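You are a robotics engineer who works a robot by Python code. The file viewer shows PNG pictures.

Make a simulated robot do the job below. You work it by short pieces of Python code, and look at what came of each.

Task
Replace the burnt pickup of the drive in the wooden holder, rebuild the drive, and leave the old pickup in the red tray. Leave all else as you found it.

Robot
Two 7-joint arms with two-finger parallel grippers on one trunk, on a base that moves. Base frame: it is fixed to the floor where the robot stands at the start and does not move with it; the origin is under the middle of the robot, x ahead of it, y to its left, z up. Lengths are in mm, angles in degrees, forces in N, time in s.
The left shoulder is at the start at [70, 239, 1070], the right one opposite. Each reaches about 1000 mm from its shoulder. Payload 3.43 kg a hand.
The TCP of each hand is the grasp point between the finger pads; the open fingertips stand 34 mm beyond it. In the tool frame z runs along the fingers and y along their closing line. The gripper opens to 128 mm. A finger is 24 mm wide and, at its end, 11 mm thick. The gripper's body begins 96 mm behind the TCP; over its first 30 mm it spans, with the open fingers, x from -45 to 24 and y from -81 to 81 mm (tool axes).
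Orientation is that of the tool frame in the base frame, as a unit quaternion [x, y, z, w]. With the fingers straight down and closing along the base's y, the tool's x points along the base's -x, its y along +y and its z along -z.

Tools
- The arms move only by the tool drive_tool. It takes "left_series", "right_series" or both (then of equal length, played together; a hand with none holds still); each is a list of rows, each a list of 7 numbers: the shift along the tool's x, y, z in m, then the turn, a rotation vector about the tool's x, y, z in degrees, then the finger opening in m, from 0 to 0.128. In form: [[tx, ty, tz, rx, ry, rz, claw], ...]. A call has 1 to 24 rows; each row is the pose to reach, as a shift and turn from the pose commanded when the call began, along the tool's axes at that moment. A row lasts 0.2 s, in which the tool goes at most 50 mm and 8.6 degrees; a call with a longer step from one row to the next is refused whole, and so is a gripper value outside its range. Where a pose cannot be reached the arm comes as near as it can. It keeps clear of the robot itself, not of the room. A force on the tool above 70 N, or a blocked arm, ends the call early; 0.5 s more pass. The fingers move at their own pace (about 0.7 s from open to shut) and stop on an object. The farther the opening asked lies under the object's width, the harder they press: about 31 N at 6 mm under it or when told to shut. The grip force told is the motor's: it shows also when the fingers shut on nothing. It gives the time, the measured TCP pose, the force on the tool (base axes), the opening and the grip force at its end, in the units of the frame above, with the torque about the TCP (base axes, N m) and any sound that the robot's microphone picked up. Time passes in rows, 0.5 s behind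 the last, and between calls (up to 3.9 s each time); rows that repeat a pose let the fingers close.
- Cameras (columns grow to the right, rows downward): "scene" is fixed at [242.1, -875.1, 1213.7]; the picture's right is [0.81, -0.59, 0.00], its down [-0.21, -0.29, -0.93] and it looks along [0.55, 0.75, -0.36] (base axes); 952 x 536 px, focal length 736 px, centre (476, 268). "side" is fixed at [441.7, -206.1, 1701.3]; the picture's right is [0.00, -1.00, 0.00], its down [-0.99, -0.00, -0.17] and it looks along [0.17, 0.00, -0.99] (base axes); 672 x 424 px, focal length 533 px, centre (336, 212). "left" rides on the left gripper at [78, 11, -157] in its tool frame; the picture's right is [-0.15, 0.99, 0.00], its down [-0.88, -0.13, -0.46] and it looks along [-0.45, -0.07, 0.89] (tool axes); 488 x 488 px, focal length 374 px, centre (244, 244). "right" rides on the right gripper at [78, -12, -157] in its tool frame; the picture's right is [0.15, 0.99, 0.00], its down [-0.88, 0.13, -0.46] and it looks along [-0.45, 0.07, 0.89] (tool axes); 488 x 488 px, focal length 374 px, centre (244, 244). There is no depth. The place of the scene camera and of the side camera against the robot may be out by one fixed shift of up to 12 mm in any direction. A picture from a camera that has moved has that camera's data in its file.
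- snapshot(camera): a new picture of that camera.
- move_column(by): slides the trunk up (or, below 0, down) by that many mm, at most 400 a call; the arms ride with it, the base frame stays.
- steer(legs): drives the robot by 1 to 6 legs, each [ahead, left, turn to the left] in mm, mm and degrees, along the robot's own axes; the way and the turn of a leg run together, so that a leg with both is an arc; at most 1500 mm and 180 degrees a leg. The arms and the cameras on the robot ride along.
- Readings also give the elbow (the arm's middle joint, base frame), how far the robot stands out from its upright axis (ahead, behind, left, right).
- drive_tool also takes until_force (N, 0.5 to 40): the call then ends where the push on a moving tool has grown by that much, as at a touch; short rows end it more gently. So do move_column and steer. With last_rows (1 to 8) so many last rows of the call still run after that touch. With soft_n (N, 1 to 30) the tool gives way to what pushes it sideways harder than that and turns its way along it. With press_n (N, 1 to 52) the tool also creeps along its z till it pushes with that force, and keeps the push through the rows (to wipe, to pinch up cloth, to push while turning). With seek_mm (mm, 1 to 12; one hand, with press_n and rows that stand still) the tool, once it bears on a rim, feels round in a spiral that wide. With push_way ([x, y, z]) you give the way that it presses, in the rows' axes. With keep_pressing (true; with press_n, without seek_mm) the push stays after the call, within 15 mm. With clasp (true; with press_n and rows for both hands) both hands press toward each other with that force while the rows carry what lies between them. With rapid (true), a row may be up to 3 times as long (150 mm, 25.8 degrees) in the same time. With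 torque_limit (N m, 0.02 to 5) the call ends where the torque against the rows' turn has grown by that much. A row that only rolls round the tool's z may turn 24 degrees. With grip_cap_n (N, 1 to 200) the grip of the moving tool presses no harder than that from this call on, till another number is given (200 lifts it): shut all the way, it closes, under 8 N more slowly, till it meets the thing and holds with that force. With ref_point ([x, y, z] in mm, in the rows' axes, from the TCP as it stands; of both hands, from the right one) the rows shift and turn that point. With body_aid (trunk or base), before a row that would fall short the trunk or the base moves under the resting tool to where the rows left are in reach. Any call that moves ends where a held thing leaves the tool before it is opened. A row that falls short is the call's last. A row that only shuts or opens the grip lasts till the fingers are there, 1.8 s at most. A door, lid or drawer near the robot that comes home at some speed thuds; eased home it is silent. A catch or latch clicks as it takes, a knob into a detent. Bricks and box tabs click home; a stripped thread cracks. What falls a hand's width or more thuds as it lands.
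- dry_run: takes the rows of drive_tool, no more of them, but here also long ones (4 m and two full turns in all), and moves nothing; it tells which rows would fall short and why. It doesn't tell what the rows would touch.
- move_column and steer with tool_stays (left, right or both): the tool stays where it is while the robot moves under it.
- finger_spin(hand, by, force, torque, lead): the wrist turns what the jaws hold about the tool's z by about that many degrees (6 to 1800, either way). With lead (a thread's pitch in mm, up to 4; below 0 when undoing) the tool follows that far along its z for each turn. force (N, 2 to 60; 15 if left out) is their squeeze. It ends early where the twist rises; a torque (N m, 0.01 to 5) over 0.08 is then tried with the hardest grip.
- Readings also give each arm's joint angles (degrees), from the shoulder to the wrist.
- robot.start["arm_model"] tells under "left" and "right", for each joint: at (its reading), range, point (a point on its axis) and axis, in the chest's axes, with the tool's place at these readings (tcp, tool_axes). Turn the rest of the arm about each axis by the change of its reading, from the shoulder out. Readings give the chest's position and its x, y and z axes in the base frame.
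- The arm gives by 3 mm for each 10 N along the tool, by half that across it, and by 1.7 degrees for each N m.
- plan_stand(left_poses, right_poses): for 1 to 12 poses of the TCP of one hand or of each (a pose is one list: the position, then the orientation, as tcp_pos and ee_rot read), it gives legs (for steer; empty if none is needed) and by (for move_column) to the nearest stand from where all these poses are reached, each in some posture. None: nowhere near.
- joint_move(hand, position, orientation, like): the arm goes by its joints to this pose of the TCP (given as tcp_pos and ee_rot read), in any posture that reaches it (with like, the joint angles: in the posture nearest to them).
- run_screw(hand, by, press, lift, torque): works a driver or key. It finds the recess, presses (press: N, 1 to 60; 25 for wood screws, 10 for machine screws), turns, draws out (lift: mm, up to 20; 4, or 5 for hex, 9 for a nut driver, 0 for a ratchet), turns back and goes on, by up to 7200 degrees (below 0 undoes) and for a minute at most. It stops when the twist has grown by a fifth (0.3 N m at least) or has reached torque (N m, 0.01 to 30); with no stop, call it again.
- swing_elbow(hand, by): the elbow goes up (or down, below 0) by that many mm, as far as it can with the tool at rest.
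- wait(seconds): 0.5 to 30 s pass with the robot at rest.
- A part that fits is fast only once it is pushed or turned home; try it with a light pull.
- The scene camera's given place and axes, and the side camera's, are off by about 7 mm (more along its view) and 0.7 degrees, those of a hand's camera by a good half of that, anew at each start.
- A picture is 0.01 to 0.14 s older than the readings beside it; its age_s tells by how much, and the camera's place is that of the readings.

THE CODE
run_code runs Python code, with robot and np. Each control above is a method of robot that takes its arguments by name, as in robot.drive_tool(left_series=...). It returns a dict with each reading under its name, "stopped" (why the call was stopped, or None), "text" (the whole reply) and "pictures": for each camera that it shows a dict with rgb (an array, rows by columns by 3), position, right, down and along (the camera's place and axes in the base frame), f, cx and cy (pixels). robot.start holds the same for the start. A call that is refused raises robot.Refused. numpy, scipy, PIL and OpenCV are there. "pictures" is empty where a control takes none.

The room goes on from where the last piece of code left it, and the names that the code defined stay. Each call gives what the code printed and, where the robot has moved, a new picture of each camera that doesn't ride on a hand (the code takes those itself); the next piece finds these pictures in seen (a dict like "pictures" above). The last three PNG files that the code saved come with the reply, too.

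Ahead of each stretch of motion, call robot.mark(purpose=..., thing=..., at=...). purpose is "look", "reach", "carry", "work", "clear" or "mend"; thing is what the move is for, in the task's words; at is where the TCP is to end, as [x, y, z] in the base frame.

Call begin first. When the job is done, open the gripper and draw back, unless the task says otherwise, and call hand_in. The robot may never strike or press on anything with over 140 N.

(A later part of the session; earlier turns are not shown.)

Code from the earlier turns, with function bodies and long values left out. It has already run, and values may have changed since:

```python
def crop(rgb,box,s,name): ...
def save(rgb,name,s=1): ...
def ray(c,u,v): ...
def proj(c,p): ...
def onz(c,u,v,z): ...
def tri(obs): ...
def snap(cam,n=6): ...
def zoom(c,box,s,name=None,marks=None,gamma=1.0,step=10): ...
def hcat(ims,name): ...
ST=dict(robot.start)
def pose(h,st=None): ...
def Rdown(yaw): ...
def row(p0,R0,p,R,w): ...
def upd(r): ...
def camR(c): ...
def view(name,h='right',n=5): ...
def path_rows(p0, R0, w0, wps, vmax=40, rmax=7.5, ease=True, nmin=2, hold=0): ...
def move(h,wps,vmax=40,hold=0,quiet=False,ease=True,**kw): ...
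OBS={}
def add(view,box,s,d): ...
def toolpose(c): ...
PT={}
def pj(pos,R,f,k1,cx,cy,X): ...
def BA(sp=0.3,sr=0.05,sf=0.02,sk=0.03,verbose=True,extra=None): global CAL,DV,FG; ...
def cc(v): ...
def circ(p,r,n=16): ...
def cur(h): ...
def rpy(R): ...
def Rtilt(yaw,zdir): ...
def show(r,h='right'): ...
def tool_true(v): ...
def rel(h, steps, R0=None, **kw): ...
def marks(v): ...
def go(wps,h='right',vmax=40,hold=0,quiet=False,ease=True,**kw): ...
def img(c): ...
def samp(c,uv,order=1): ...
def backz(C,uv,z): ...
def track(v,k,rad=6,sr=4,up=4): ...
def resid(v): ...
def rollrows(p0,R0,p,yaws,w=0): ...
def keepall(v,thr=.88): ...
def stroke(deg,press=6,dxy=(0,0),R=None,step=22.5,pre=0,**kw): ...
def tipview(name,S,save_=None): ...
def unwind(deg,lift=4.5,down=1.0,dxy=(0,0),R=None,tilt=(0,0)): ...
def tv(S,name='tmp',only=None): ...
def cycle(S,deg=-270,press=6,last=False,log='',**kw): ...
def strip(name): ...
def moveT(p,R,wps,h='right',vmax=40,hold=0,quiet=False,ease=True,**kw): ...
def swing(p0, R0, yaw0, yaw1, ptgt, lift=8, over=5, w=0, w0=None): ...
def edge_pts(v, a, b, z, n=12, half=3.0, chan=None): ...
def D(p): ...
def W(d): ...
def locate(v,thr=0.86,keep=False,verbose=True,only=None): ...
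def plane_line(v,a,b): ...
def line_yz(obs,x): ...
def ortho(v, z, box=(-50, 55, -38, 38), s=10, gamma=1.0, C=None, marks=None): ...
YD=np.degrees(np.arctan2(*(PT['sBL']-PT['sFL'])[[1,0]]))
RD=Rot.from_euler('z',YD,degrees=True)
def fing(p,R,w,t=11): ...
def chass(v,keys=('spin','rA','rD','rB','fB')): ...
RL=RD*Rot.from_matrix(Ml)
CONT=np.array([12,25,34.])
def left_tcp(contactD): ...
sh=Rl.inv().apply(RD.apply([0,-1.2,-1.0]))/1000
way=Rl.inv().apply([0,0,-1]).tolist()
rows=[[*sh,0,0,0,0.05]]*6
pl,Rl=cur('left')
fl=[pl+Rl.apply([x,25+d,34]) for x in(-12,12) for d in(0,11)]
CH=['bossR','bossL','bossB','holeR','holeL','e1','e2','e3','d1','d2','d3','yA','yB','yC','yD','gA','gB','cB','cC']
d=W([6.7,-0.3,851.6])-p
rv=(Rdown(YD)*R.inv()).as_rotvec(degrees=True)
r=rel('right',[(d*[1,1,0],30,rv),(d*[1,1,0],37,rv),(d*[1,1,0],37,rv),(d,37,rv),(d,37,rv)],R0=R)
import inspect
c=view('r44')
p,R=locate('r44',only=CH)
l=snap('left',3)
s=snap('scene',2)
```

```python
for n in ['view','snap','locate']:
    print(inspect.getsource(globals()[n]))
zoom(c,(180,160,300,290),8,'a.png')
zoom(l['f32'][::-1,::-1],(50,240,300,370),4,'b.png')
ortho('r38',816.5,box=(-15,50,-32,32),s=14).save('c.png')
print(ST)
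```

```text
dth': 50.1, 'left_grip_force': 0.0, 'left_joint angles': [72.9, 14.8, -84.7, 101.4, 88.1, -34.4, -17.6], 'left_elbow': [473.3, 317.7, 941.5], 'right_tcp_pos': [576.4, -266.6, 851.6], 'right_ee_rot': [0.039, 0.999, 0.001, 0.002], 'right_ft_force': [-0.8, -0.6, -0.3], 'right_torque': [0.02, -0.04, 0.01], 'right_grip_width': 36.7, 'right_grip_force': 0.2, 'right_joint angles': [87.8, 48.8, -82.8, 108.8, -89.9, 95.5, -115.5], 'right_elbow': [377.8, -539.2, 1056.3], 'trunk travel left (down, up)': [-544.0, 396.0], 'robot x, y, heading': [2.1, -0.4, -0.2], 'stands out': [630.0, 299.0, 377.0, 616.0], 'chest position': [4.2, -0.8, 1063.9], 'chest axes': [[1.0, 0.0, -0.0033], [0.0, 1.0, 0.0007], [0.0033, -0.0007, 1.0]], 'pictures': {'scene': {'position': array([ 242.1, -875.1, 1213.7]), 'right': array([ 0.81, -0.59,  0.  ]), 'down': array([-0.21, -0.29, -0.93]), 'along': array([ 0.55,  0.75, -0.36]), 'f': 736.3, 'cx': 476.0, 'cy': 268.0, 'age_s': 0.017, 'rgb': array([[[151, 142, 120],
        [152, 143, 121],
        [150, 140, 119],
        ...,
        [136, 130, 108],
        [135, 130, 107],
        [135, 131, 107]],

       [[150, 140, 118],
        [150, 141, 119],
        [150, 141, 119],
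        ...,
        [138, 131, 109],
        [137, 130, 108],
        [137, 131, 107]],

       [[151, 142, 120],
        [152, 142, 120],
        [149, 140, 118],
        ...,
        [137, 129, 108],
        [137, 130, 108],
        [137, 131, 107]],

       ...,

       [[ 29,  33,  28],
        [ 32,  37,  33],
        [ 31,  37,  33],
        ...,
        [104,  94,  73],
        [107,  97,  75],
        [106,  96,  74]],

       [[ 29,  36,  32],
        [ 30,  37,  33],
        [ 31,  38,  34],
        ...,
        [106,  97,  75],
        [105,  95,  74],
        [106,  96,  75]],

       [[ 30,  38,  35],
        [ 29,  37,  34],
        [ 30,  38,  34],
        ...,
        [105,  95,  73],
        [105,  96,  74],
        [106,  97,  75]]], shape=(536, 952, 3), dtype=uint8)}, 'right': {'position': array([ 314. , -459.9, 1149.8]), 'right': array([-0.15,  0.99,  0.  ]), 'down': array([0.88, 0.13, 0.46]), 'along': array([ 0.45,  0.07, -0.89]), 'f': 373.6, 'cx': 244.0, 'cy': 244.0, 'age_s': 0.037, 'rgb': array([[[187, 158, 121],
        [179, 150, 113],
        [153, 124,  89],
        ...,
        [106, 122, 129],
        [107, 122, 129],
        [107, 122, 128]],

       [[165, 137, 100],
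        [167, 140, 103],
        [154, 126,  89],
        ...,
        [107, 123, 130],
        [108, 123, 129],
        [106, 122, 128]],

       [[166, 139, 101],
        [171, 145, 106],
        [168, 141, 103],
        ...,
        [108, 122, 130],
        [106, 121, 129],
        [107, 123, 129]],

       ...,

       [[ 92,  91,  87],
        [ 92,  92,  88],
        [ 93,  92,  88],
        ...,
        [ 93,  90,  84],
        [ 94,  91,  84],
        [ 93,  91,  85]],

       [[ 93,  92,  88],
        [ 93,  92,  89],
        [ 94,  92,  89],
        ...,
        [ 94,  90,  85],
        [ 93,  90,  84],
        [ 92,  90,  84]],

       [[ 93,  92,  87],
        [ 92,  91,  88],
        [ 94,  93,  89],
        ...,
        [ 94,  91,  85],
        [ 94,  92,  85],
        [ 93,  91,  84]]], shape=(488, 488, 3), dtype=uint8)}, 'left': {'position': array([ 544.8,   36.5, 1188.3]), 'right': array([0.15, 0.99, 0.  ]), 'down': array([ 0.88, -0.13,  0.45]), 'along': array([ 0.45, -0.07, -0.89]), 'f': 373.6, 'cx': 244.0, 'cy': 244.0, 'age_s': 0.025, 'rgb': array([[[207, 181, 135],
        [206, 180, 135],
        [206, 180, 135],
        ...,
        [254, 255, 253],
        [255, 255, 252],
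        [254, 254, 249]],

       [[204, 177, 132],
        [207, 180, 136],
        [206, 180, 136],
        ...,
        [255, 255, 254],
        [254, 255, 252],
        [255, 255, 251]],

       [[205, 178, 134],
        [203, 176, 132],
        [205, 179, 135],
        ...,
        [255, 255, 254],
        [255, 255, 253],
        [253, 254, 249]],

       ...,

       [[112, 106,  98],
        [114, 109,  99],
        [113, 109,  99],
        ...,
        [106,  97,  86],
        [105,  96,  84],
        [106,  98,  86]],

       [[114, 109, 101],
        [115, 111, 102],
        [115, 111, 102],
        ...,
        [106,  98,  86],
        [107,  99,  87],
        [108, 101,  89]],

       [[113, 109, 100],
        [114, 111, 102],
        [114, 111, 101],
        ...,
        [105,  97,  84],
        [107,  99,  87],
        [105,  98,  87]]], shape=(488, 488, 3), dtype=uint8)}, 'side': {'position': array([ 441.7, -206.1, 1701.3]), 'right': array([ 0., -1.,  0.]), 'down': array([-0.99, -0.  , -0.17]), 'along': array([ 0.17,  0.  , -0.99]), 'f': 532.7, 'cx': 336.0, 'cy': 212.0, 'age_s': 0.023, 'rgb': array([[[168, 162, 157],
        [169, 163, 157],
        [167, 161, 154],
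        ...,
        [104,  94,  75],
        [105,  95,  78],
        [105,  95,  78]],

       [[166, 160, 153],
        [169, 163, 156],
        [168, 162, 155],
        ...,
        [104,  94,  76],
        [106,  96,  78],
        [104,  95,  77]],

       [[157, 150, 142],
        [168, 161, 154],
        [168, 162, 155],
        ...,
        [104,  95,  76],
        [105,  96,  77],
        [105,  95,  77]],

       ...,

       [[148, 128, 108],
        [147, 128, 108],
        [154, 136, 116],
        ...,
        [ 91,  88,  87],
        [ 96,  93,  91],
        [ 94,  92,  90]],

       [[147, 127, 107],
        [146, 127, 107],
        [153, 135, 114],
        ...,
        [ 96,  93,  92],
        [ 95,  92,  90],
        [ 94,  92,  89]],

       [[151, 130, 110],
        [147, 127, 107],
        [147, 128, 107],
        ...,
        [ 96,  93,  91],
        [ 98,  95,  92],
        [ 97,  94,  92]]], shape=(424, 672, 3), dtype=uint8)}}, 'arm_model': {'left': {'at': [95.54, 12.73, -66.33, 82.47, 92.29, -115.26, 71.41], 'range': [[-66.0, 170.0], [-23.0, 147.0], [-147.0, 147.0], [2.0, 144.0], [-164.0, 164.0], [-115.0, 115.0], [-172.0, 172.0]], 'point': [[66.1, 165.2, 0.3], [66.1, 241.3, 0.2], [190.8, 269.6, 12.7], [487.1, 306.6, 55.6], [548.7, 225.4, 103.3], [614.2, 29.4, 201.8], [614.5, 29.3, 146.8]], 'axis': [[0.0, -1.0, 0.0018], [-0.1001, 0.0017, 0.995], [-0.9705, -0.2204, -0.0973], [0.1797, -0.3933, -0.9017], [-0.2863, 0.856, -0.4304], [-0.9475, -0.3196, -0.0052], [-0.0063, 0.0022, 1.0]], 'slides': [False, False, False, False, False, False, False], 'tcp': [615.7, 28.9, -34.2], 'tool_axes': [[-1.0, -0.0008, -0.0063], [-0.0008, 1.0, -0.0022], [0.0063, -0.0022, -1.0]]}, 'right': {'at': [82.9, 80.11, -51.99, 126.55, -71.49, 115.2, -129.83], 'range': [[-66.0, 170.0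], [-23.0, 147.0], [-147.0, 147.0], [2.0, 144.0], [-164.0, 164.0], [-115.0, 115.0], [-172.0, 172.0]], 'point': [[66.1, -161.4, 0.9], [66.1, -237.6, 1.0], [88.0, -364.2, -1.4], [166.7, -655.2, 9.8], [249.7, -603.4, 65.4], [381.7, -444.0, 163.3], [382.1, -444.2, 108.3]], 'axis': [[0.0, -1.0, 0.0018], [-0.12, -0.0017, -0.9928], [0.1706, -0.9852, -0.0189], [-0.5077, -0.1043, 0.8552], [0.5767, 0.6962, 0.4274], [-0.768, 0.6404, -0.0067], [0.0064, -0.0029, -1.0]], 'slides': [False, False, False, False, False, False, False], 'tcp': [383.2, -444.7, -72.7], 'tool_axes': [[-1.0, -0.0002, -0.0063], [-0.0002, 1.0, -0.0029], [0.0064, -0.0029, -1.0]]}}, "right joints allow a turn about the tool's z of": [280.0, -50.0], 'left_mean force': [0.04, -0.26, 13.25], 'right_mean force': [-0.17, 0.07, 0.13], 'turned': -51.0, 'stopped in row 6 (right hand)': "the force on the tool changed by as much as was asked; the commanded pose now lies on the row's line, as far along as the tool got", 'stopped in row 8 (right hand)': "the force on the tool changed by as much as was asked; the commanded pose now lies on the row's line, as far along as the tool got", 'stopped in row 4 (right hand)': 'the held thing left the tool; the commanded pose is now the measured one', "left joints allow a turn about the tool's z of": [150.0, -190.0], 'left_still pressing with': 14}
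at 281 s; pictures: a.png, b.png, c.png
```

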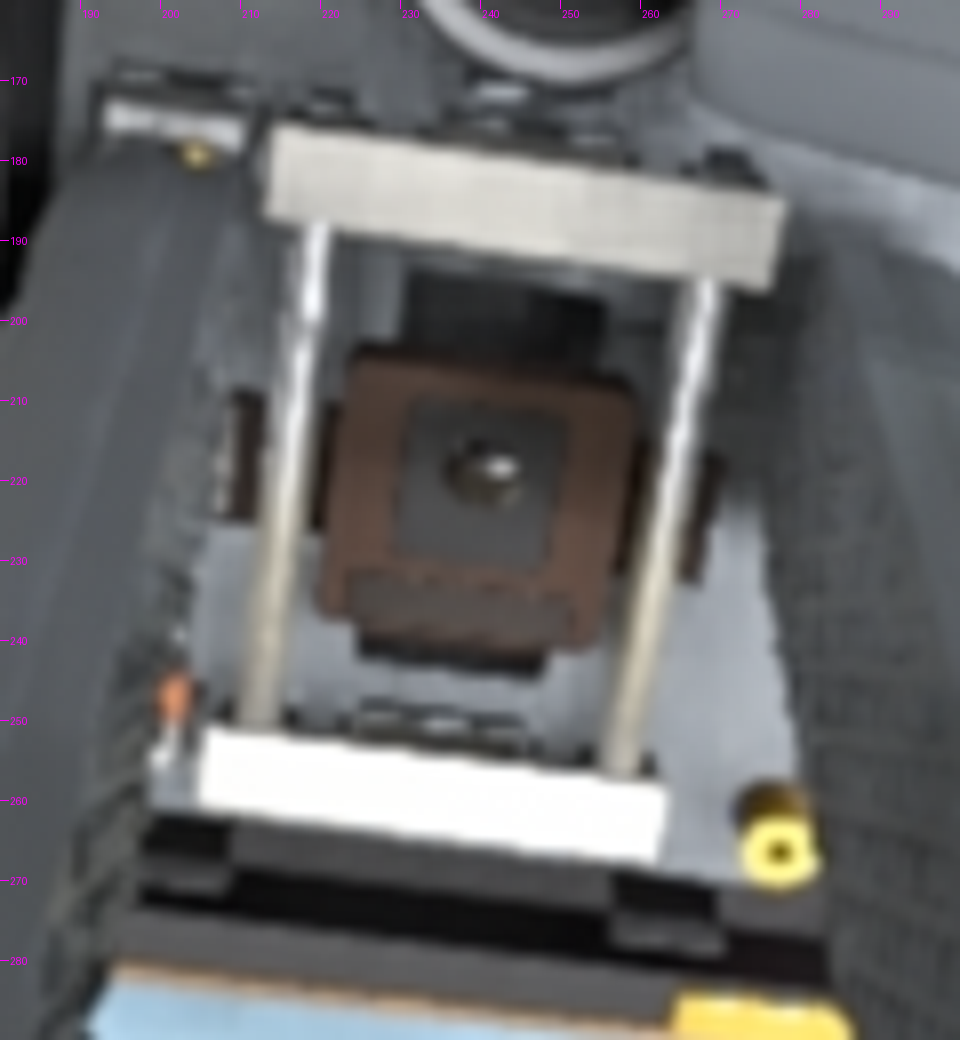

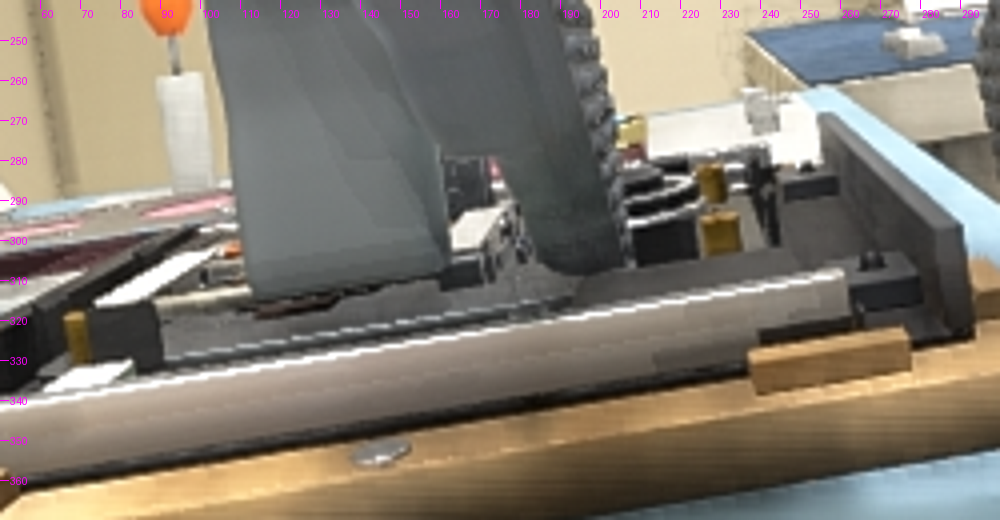

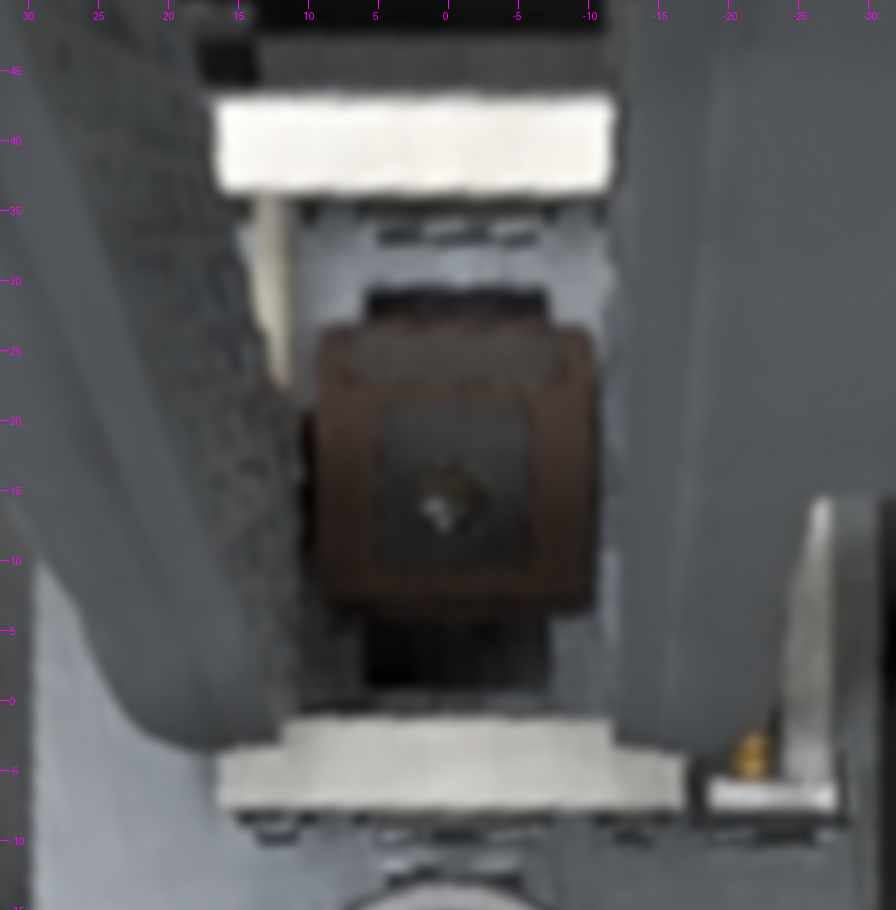

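```python
robot.mark(purpose='reach',thing='front clamp bar',at=list(W([6.7,-0.3,849.9])))
d=RD.apply([-0.2,-0.85,0])
r=rel('right',[(d,37),(d+[0,0,-0.5],37),(d+[0,0,-1.0],37),(d+[0,0,-1.5],37),(d+[0,0,-2.0],37),(d+[0,0,-2.5],37)],R0=R,until_force=2.0)
c=view('r45'); p,R=locate('r45',only=CH); chass('r45')
l=snap('left',3)
hcat([zoom(c,(180,160,300,290),5),zoom(l['f32'][::-1,::-1],(50,240,300,370),4)],'a.png')
```

```text
t 282.9 pos [ 576.48 -268.37  849.6 ] rpy [ 0.05 -0.28 -4.58] F [-0.3, 0.1, -0.7] T [-0.02, 0.02, -0.01] w 36.7 gf 0.0 stopped stopped in row 5 (right hand): the force on the tool changed by as much as was asked; the commanded pose now lies on the row's line, as far along as the tool got
    ["right joints allow a turn about the tool's z of: [280.0, -50.0]", "stopped in row 5 (right hand): the force on the tool changed by as much as was asked; the commanded pose now lies on the row's line, as far along as the tool got"]
r45 n 11 med 0.22 dv [ 0.02  0.2   0.88  0.03  0.   -0.03] TCP [ 576.49 -268.14  850.48] D [  5.98  -0.65 850.48] rpy [ 0.08 -0.28 -4.61] out ['gA']
   chassis: spin [-0.63  0.41] rA [-0.52  0.16] rD [-0.56  0.05] rB [-0.71  0.34] fB [-0.95  0.77]
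at 283 s; pictures: scene, side, a.png
```

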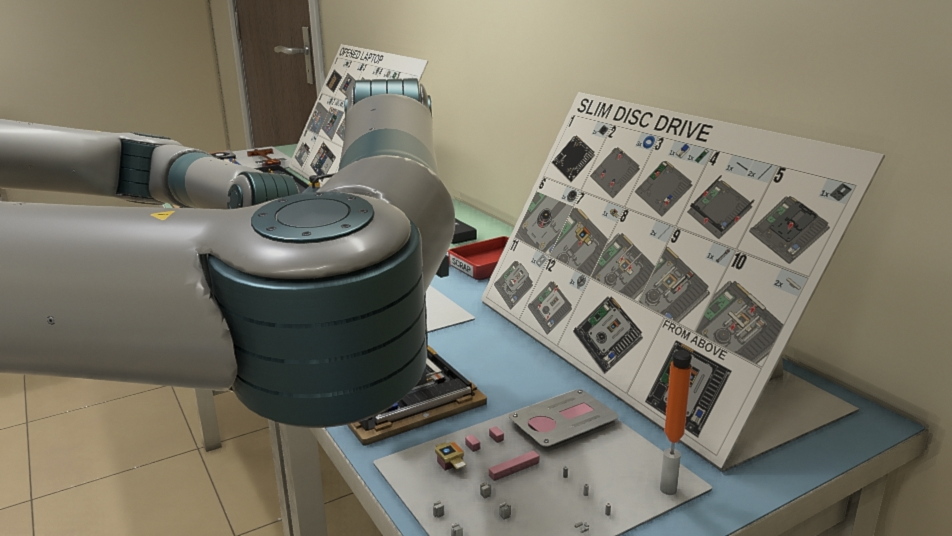

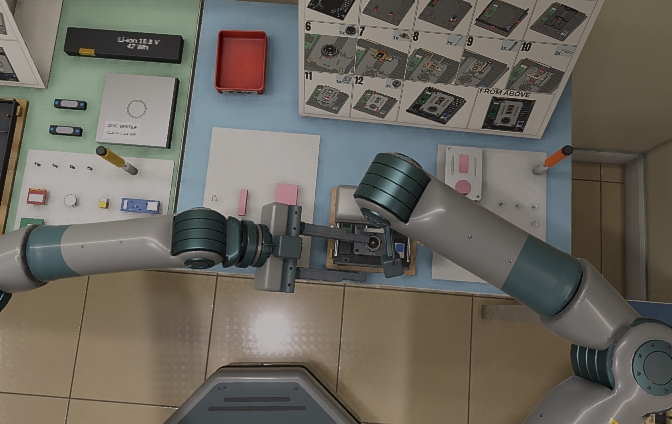

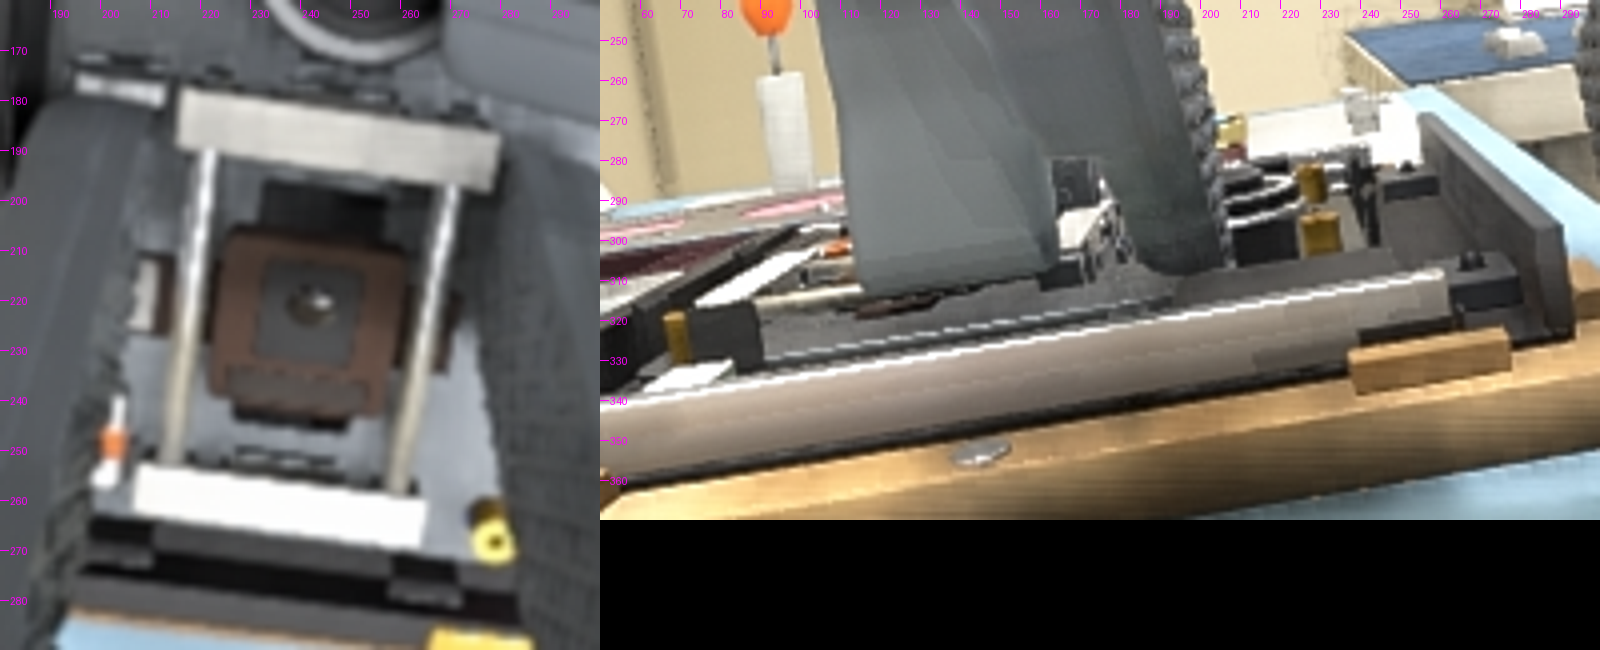

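```python
d=RD.apply([0.9,0.3,0])
r=rel('right',[(d,37),(d+[0,0,-0.4],37),(d+[0,0,-0.8],37),(d+[0,0,-0.8],37),(d+[0,0,-0.8],37)],R0=R)
print(r['right_mean force'],r['left_mean force'])
c=view('r46'); p,R=locate('r46',only=CH); chass('r46')
l=snap('left',3)
hcat([zoom(c,(180,160,300,290),5),zoom(l['f32'][::-1,::-1],(50,240,300,370),4)],'a.png')
```

```text
t 284.0 pos [ 577.62 -269.14  849.61] rpy [ 0.03 -0.22 -4.68] F [-0.6, 0.1, 1.3] T [-0.01, 0.01, 0.03] w 36.7 gf 0.0 stopped None
    ["right joints allow a turn about the tool's z of: [280.0, -50.0]"]
[-0.09, 0.03, 0.68] [-0.23, 0.02, 12.7]
r46 n 10 med 0.24 dv [ 0.01 -0.29  0.77  0.01  0.    0.  ] TCP [ 577.63 -269.4   850.38] D [  7.22  -1.81 850.38] rpy [ 0.04 -0.22 -4.68] out []
   chassis: spin [-0.63  0.45] rA [-0.62  0.19] rD [-0.55  0.03] rB [-0.77  0.41]
at 284 s; pictures: scene, side, a.png
```

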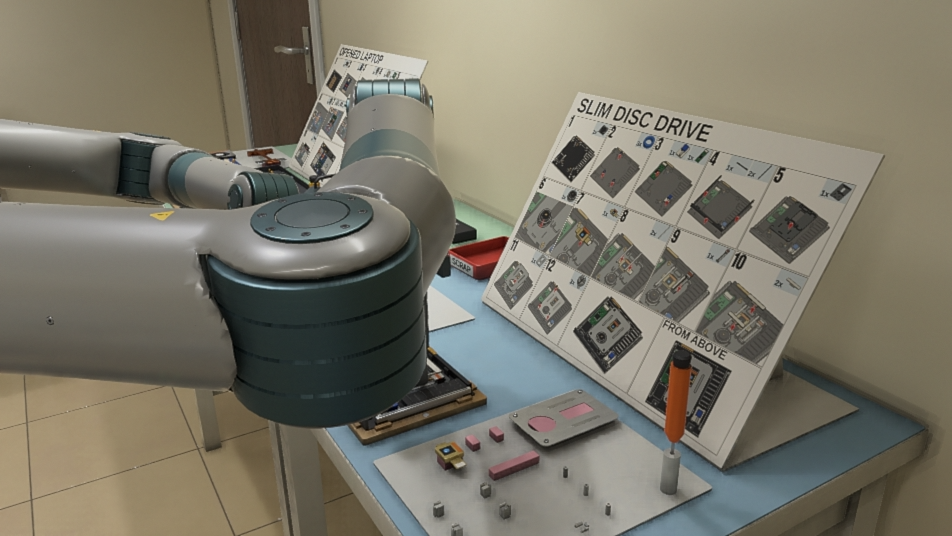

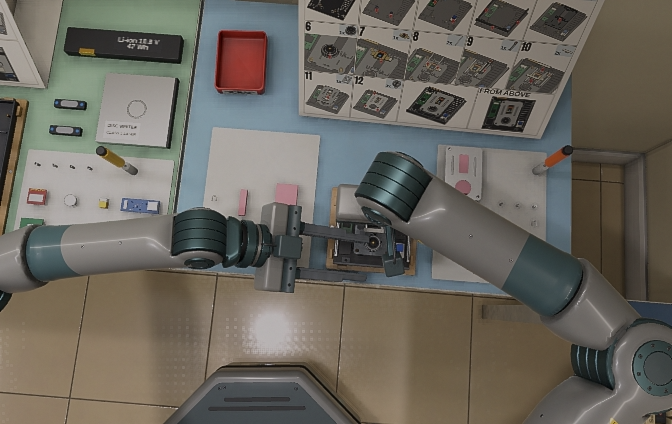

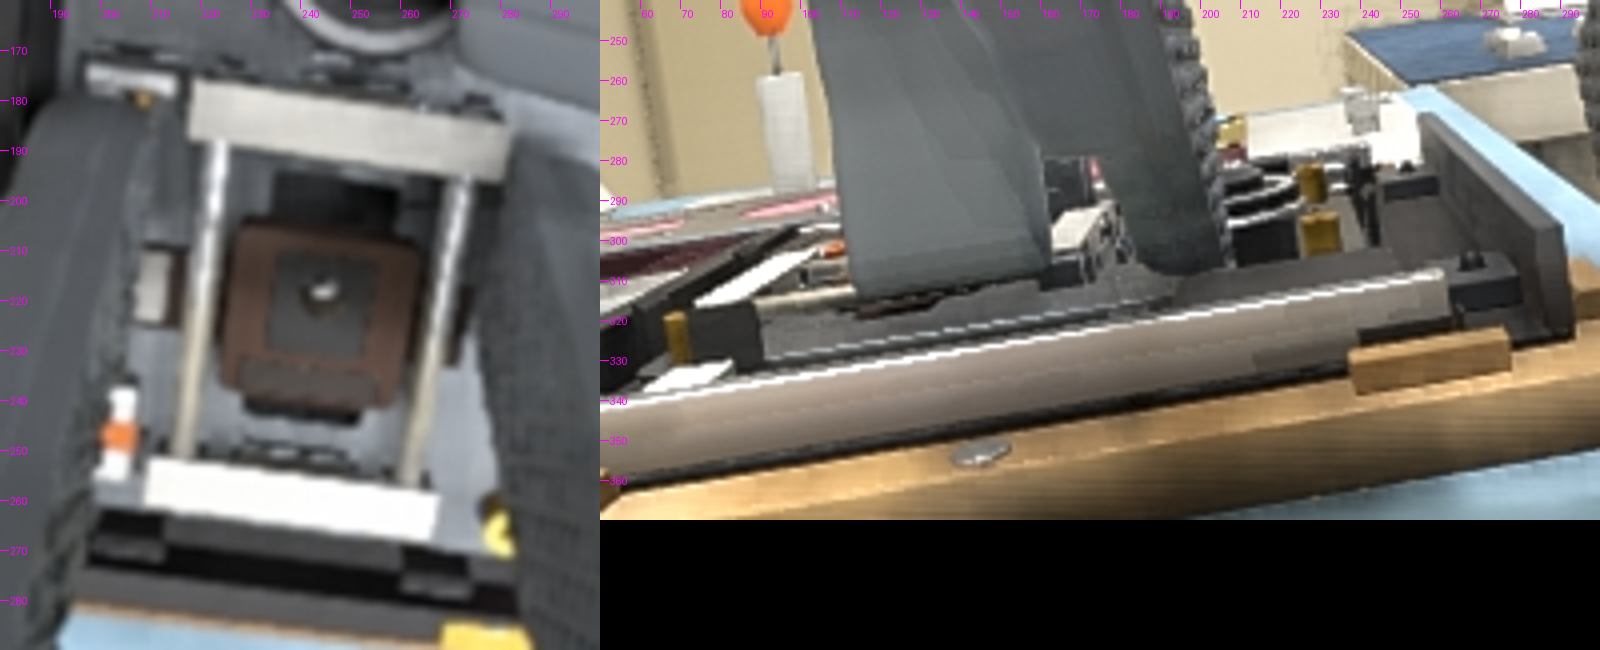

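```python
d=RD.apply([0,1.4,0])
r=rel('right',[(d,37),(d,37),(d,37)],R0=R)
print(r['right_mean force'],r['left_mean force'])
c=view('r47'); p,R=locate('r47',only=CH); chass('r47')
if abs(D(p)[1]+0.3)<0.8 and D(p)[0]>6.3:
    r=rel('right',[([0,0,0],0)]*3,R0=R,grip_cap_n=7)
    print(r['right_mean force'],r['left_mean force'])
    c=view('fb2'); p,R=locate('fb2',only=CH); chass('fb2')
l=snap('left',3)
hcat([zoom(c,(180,160,300,290),5),zoom(l['f32'][::-1,::-1],(50,240,300,370),4)],'a.png')
```

```text
t 284.8 pos [ 576.84 -266.26  851.12] rpy [ 0.   -0.16 -4.65] F [0.6, -0.5, -0.5] T [0.03, 0.03, 0.03] w 36.5 gf 0.1 stopped None
    ["right joints allow a turn about the tool's z of: [280.0, -50.0]"]
[-0.47, 0.31, -0.21] [-0.19, 0.29, 13.2]
r47 n 11 med 0.24 dv [ 0.57 -1.46 -0.6   0.   -0.01 -0.03] TCP [ 577.43 -267.75  850.53] D [  6.88  -0.19 850.53] rpy [ 0.01 -0.17 -4.68] out []
   chassis: spin [-0.65  0.33] rA [-0.46  0.27] rD [-0.46 -0.06] rB [-0.7   0.34] fB [-1.07  1.06]
t 285.7 pos [ 576.85 -266.43  851.23] rpy [ 0.07 -0.16 -4.62] F [0.2, 0.0, 0.1] T [0.02, 0.0, 0.02] w 33.0 gf 5.7 stopped None
    ["right joints allow a turn about the tool's z of: [280.0, -50.0]"]
[0.05, -0.14, 0.04] [0.01, -0.28, 13.48]
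fb2 n 11 med 0.23 dv [ 0.57 -1.36 -0.62  0.   -0.01 -0.03] TCP [ 577.45 -267.82  850.63] D [  6.9   -0.26 850.63] rpy [ 0.08 -0.17 -4.66] out []
   chassis: spin [-0.67  0.43] rD [3.21 0.43] rB [-0.75  0.33] fB [-1.48  1.22]
at 286 s; pictures: scene, side, a.png
```

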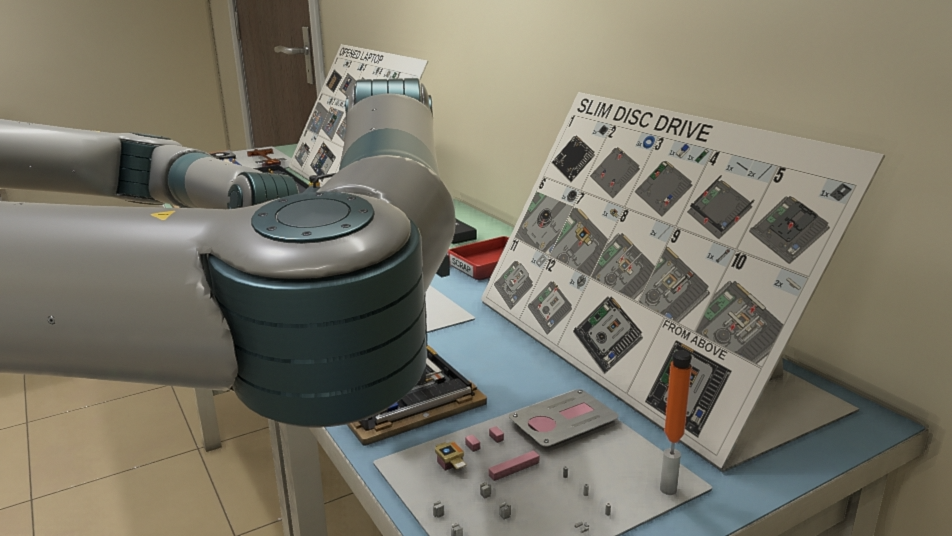

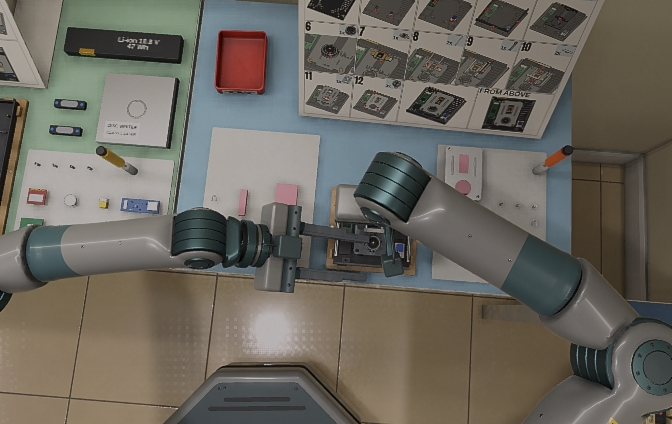

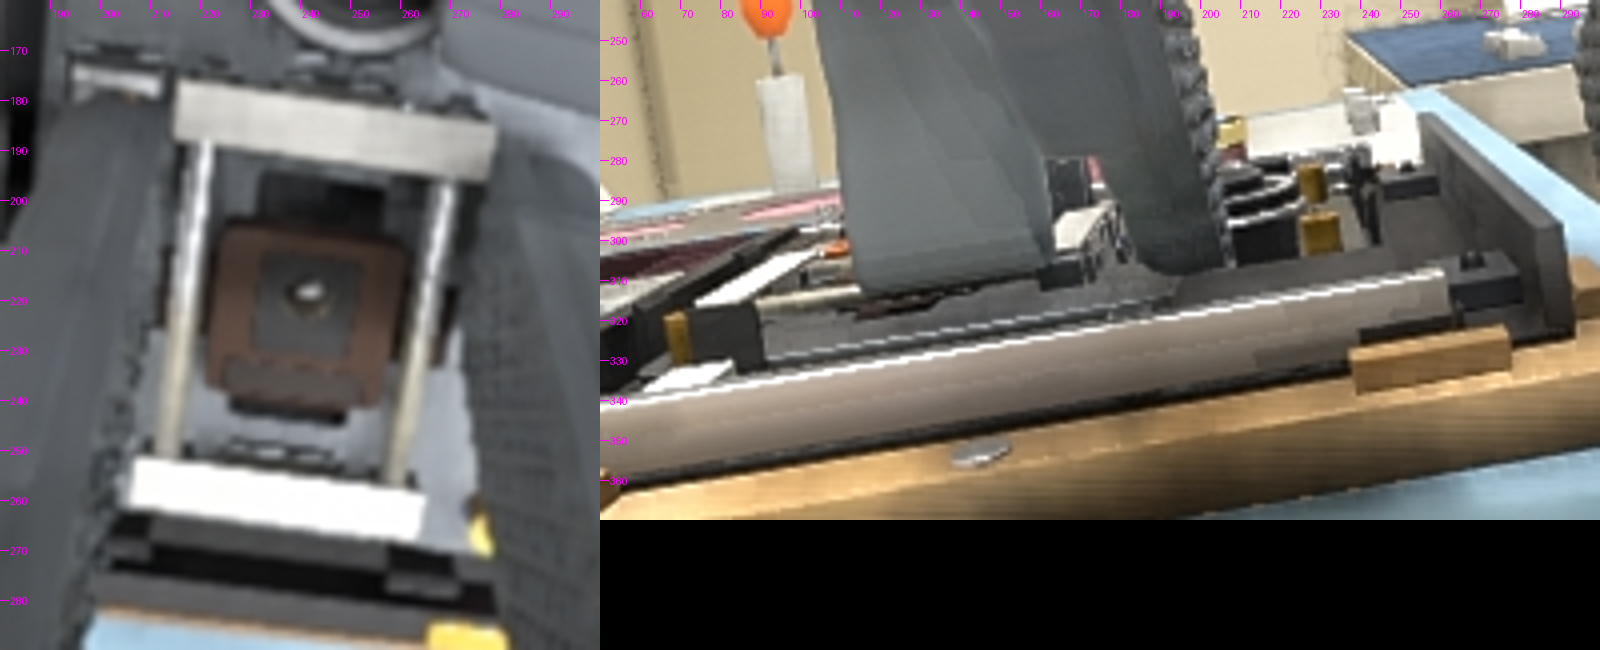

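```python
robot.mark(purpose='work',thing='front clamp bar',at=list(W([6.9,-0.3,856])))
r=rel('right',[([0,0,z],0) for z in (0.4,0.8,1.2,1.5,1.5,1.5)],R0=R)
print(r.get('right_mean force'),r.get('left_mean force'))
c=view('r48'); p,R=locate('r48',only=CH); chass('r48')
l=snap('left',3)
hcat([zoom(c,(180,160,300,290),5),zoom(l['f32'][::-1,::-1],(50,240,300,370),4)],'a.png')
```

```text
t 287.0 pos [ 578.19 -268.82  850.9 ] rpy [ 0.01 -0.07 -4.51] F [-0.1, -1.3, -0.7] T [-0.08, -0.02, -0.01] w 33.0 gf 5.4 stopped None
    ["right joints allow a turn about the tool's z of: [280.0, -50.0]"]
[-0.17, -1.73, -0.1] [0.07, 0.43, 14.36]
r48 n 11 med 0.16 dv [ 0.46  1.05 -0.07  0.05 -0.01 -0.12] TCP [ 578.69 -267.81  850.86] D [  8.14  -0.14 850.86] rpy [ 0.06 -0.08 -4.63] out []
   chassis: spin [-0.62  0.39] rB [-0.77  0.26] fB [-1.05  0.96]
at 287 s; pictures: scene, side, a.png
```

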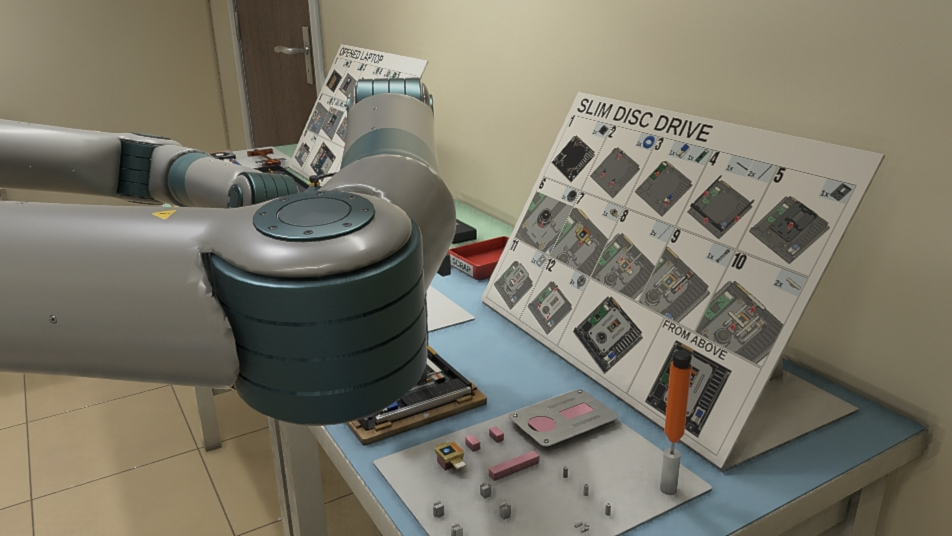

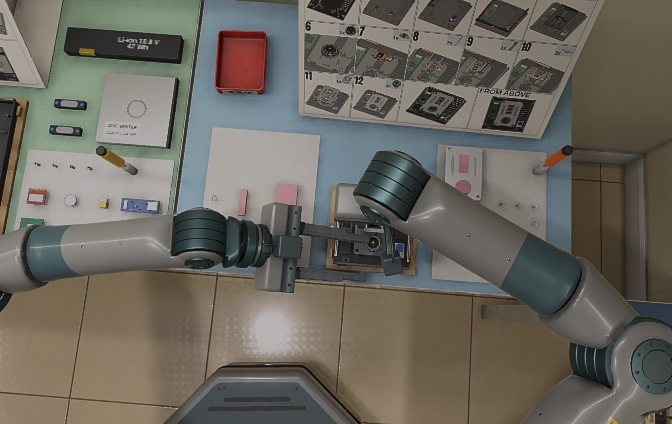

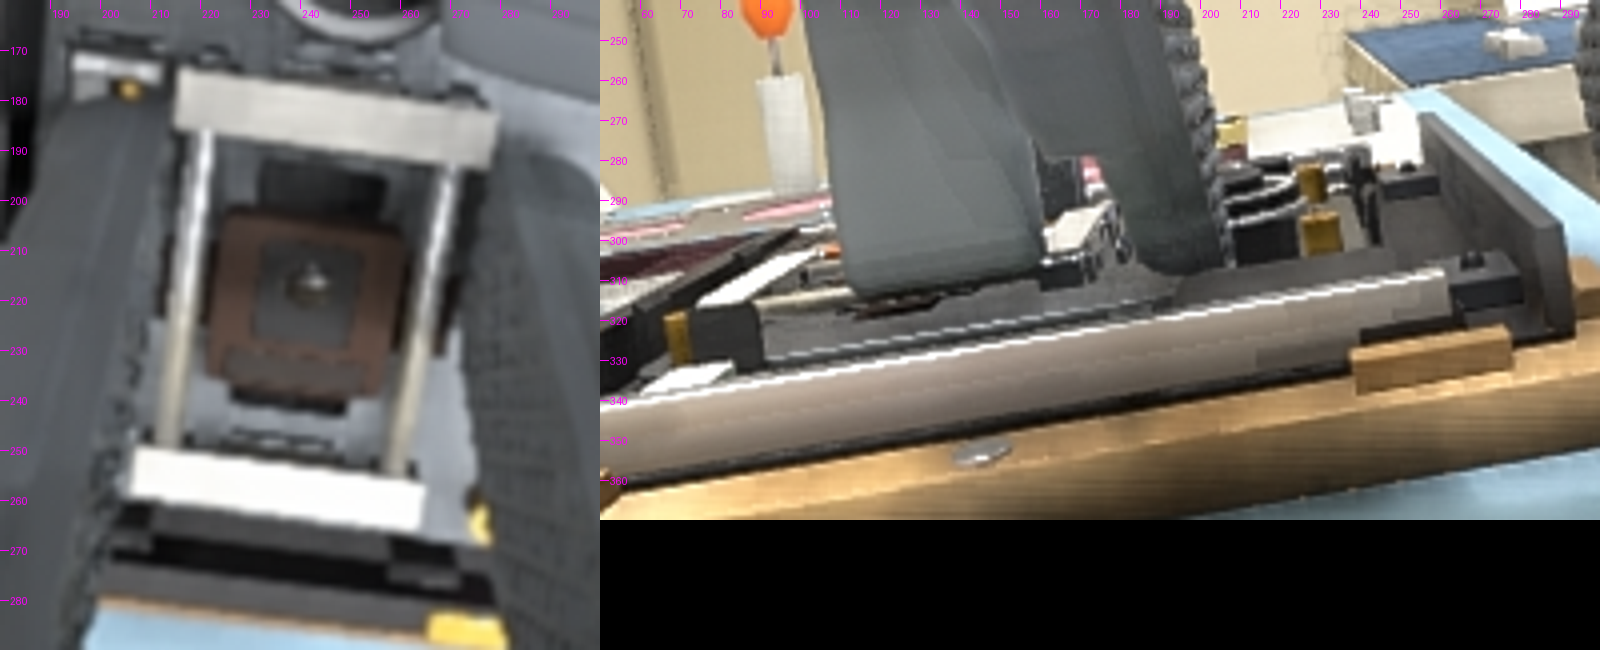

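```python
print(way, RL.apply(way), CONT)
print(r['text'])
pl,Rl=cur('left'); print(pl, Rl.as_matrix())
# views of the rear part of the drive
hcat([ortho('r33',816,box=(15,70,-55,35),s=8,gamma=.6),ortho('r44',816,box=(15,70,-55,35),s=8,gamma=.6)],'a.png')
for k in ['r30','r31','r32','r33','r34','r35','r36','r37','r38','r39','r40','r41','r42']:
    pp,RR=tool_true(k); print(k,D(pp),rpy(RR))
```

```text
[0.8676198720574139, 0.0020905406353403655, 0.4972236792942678] [ 0.  0. -1.] [12. 25. 34.]
clock: 287.0
left_tcp_pos: [520.2, -220.9, 838.9]
left_ee_rot: [0.64, 0.579, -0.368, 0.346]
left_ft_force: [0.4, -0.4, 14.0]
left_mean force: [0.07, 0.43, 14.36]
left_still pressing with: 14
left_torque: [-0.4, -0.39, 0.03]
left_grip_width: 50.2
left_grip_force: 0.0
left_joint angles: [72.8, 14.9, -84.7, 101.4, 88.1, -34.4, -17.7]
left_elbow: [476.4, 317.6, 941.3]
right_tcp_pos: [577.8, -268.7, 852.1]
right_ee_rot: [0.039, 0.999, 0.0, 0.001]
right_ft_force: [-0.1, -1.3, -0.7]
right_mean force: [-0.17, -1.73, -0.1]
right_torque: [-0.08, -0.02, -0.01]
right_grip_width: 33.0
right_grip_force: 5.4
right_joint angles: [87.8, 48.7, -82.8, 108.4, -89.9, 95.6, -115.8]
right_elbow: [377.4, -538.1, 1054.2]
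right joints allow a turn about the tool's z of: [280.0, -50.0]
trunk travel left (down, up): [-544.0, 396.0]
robot x, y, heading: [2.1, -0.4, -0.2]
stands out: [631.0, 299.0, 377.0, 616.0]
chest position: [4.1, -0.9, 1063.9]
chest axes: [[1.0, -0.0001, -0.0031], [0.0001, 1.0, 0.0008], [0.0031, -0.0008, 1.0]]
[ 520.67 -222.76  840.37] [[ 0.06  1.   -0.07]
 [ 0.49 -0.09 -0.87]
 [-0.87  0.02 -0.49]]
r30 [ 107.34 -146.2   848.64] [ 0.02 -0.03 -4.52]
r31 [ 65.62 -77.21 869.81] [-0.07 -0.23 -4.59]
r32 [  0.21  -1.28 862.05] [-0.02  0.1  -4.73]
r33 [  6.74   0.33 851.84] [-0.03 -0.07 -5.1 ]
r34 [  6.52   0.74 849.38] [ 0.   -0.04 -4.63]
r35 [  6.52   0.74 849.38] [ 0.   -0.04 -4.63]
r36 [  6.69   0.49 850.1 ] [-0.07 -0.02 -4.63]
r37 [  6.43  -0.02 854.22] [-0.01  0.14 -5.14]
r38 [  7.67  -0.33 852.53] [ 0.24  0.29 -5.15]
r39 [  7.74  -0.47 853.04] [ 0.28  0.28 -5.16]
r40 [  7.83  -0.4  853.17] [ 0.28  0.28 -5.15]
r41 [  7.72  -0.47 853.06] [ 0.29  0.28 -5.15]
r42 [  7.36  -0.33 853.28] [ 0.29  0.26 -5.17]
at 287 s; pictures: a.png
```

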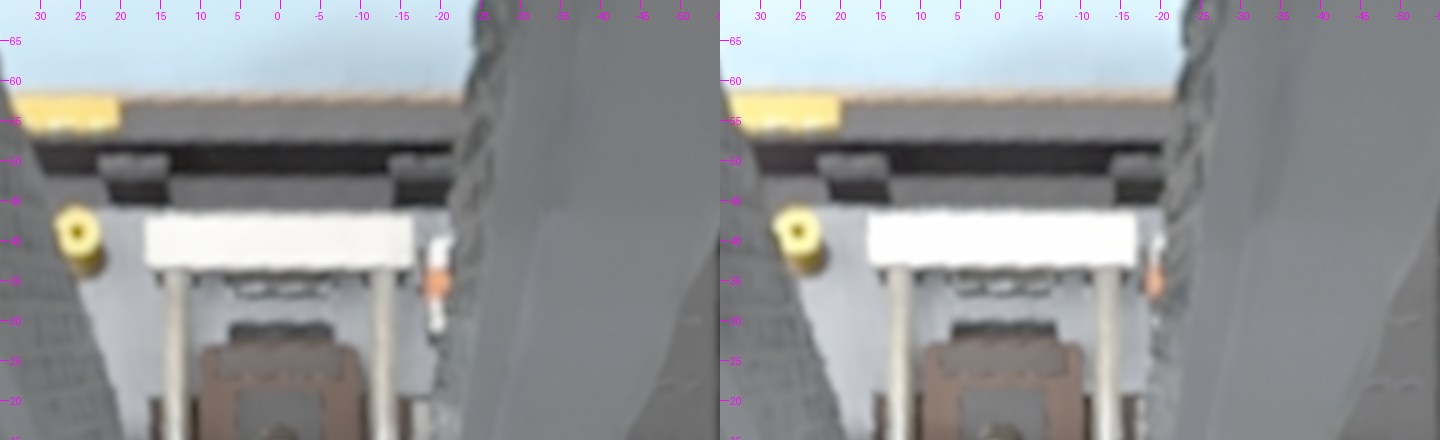

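```python
robot.mark(purpose='mend',thing='front clamp bar',at=list(W([6.7,-0.2,850.2])))
d=RD.apply([-1.3,0,-2.0])
r=rel('right',[(d*.5,0),(d,0)],R0=R)
c=view('r49'); p,R=locate('r49',only=CH); chass('r49')
r=upd(robot.wait(seconds=0.5)); print(r['right_mean force'],r['right_torque'],r['right_grip_width'],r['right_grip_force'],r['left_mean force'])
l=snap('left',3)
hcat([zoom(c,(180,160,300,290),5),zoom(l['f32'][::-1,::-1],(50,240,300,370),4)],'a.png')
```

```text
t 287.7 pos [ 576.36 -267.96  849.35] rpy [ 0.1  -0.24 -4.54] F [-0.6, 0.5, 2.2] T [-0.05, 0.05, 0.03] w 33.0 gf 6.2 stopped None
    ["right joints allow a turn about the tool's z of: [280.0, -50.0]"]
r49 n 11 med 0.25 dv [ 0.5   0.2   0.91  0.03 -0.01 -0.04] TCP [ 576.9  -267.73  850.28] D [  6.36  -0.21 850.28] rpy [ 0.13 -0.25 -4.58] out []
   chassis: spin [-0.66  0.31] rB [-0.62  0.23] fB [-1.61  0.91]
[-0.93, -0.2, 2.45] [-0.04, 0.02, 0.02] 33.0 6.0 [0.3, -0.32, 13.98]
at 288 s; pictures: scene, side, a.png
```

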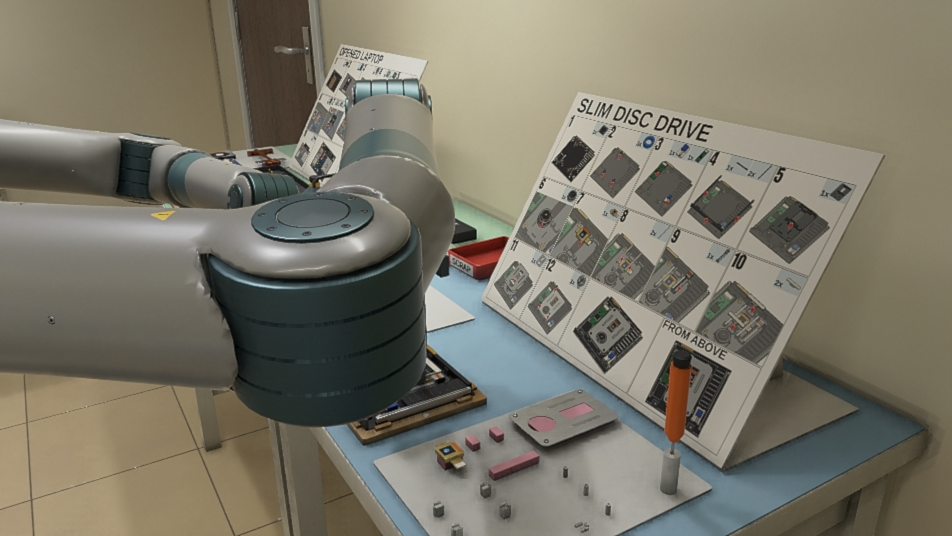

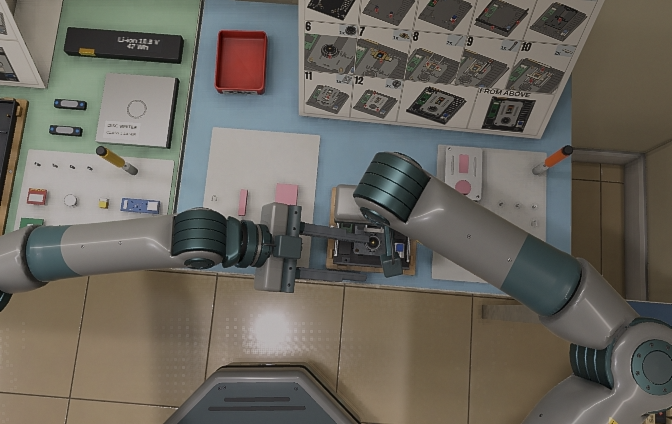

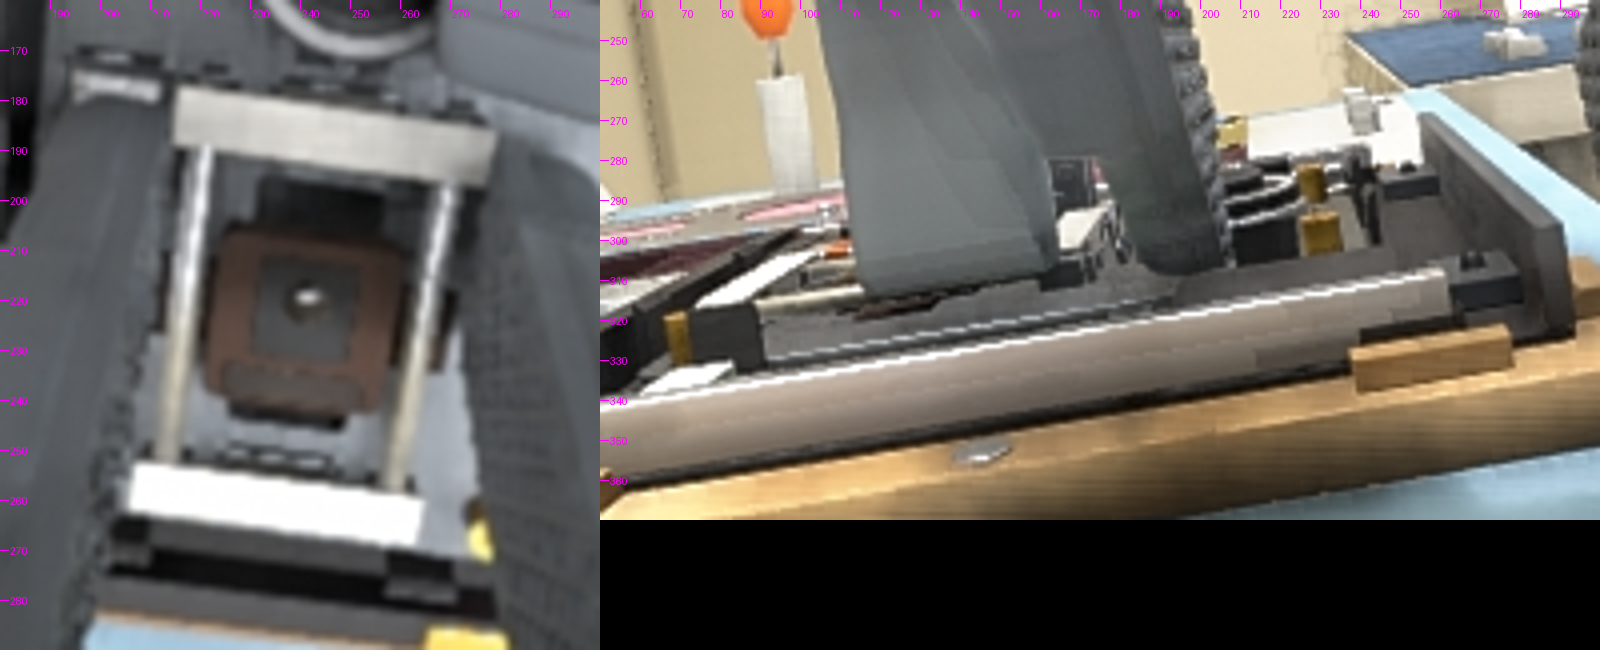

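```python
robot.mark(purpose='work',thing='drive chassis (hold down)',at=list(pl))
r=upd(robot.drive_tool(left_series=[[0,0,0,0,0,0,0.05]]*3,press_n=24,push_way=way,keep_pressing=True)); show(r,'left')
robot.mark(purpose='work',thing='front clamp bar',at=list(W([6.4,-0.2,856])))
r=rel('right',[([0,0,0],0)]*2,R0=R,grip_cap_n=9)
c=view('fb3'); p,R=locate('fb3',only=CH); chass('fb3')
l=snap('left',3)
hcat([zoom(c,(180,160,300,290),5),zoom(l['f32'][::-1,::-1],(50,240,300,370),4)],'a.png')
```

```text
t 289.0 pos [ 520.43 -221.43  838.76] rpy [  3.27 -61.16 -97.78] F [-1.5, 1.8, 23.2] T [-0.61, -0.53, 0.04] w 50.0 gf 0.1 stopped None
    ["left joints allow a turn about the tool's z of: [150.0, -190.0]"]
t 289.5 pos [ 576.92 -268.15  849.66] rpy [-0.07 -0.13 -4.58] F [0.0, 0.1, 2.6] T [-0.07, 0.0, 0.05] w 33.0 gf 6.2 stopped None
    ["right joints allow a turn about the tool's z of: [280.0, -50.0]"]
fb3 n 11 med 0.29 dv [ 0.1   0.44  0.43  0.04 -0.   -0.03] TCP [ 577.02 -267.64  850.1 ] D [  6.47  -0.11 850.1 ] rpy [-0.03 -0.12 -4.6 ] out []
   chassis: spin [-0.62  0.35] rB [-0.62  0.23] fB [-1.52  0.97]
at 290 s; pictures: scene, side, a.png
```

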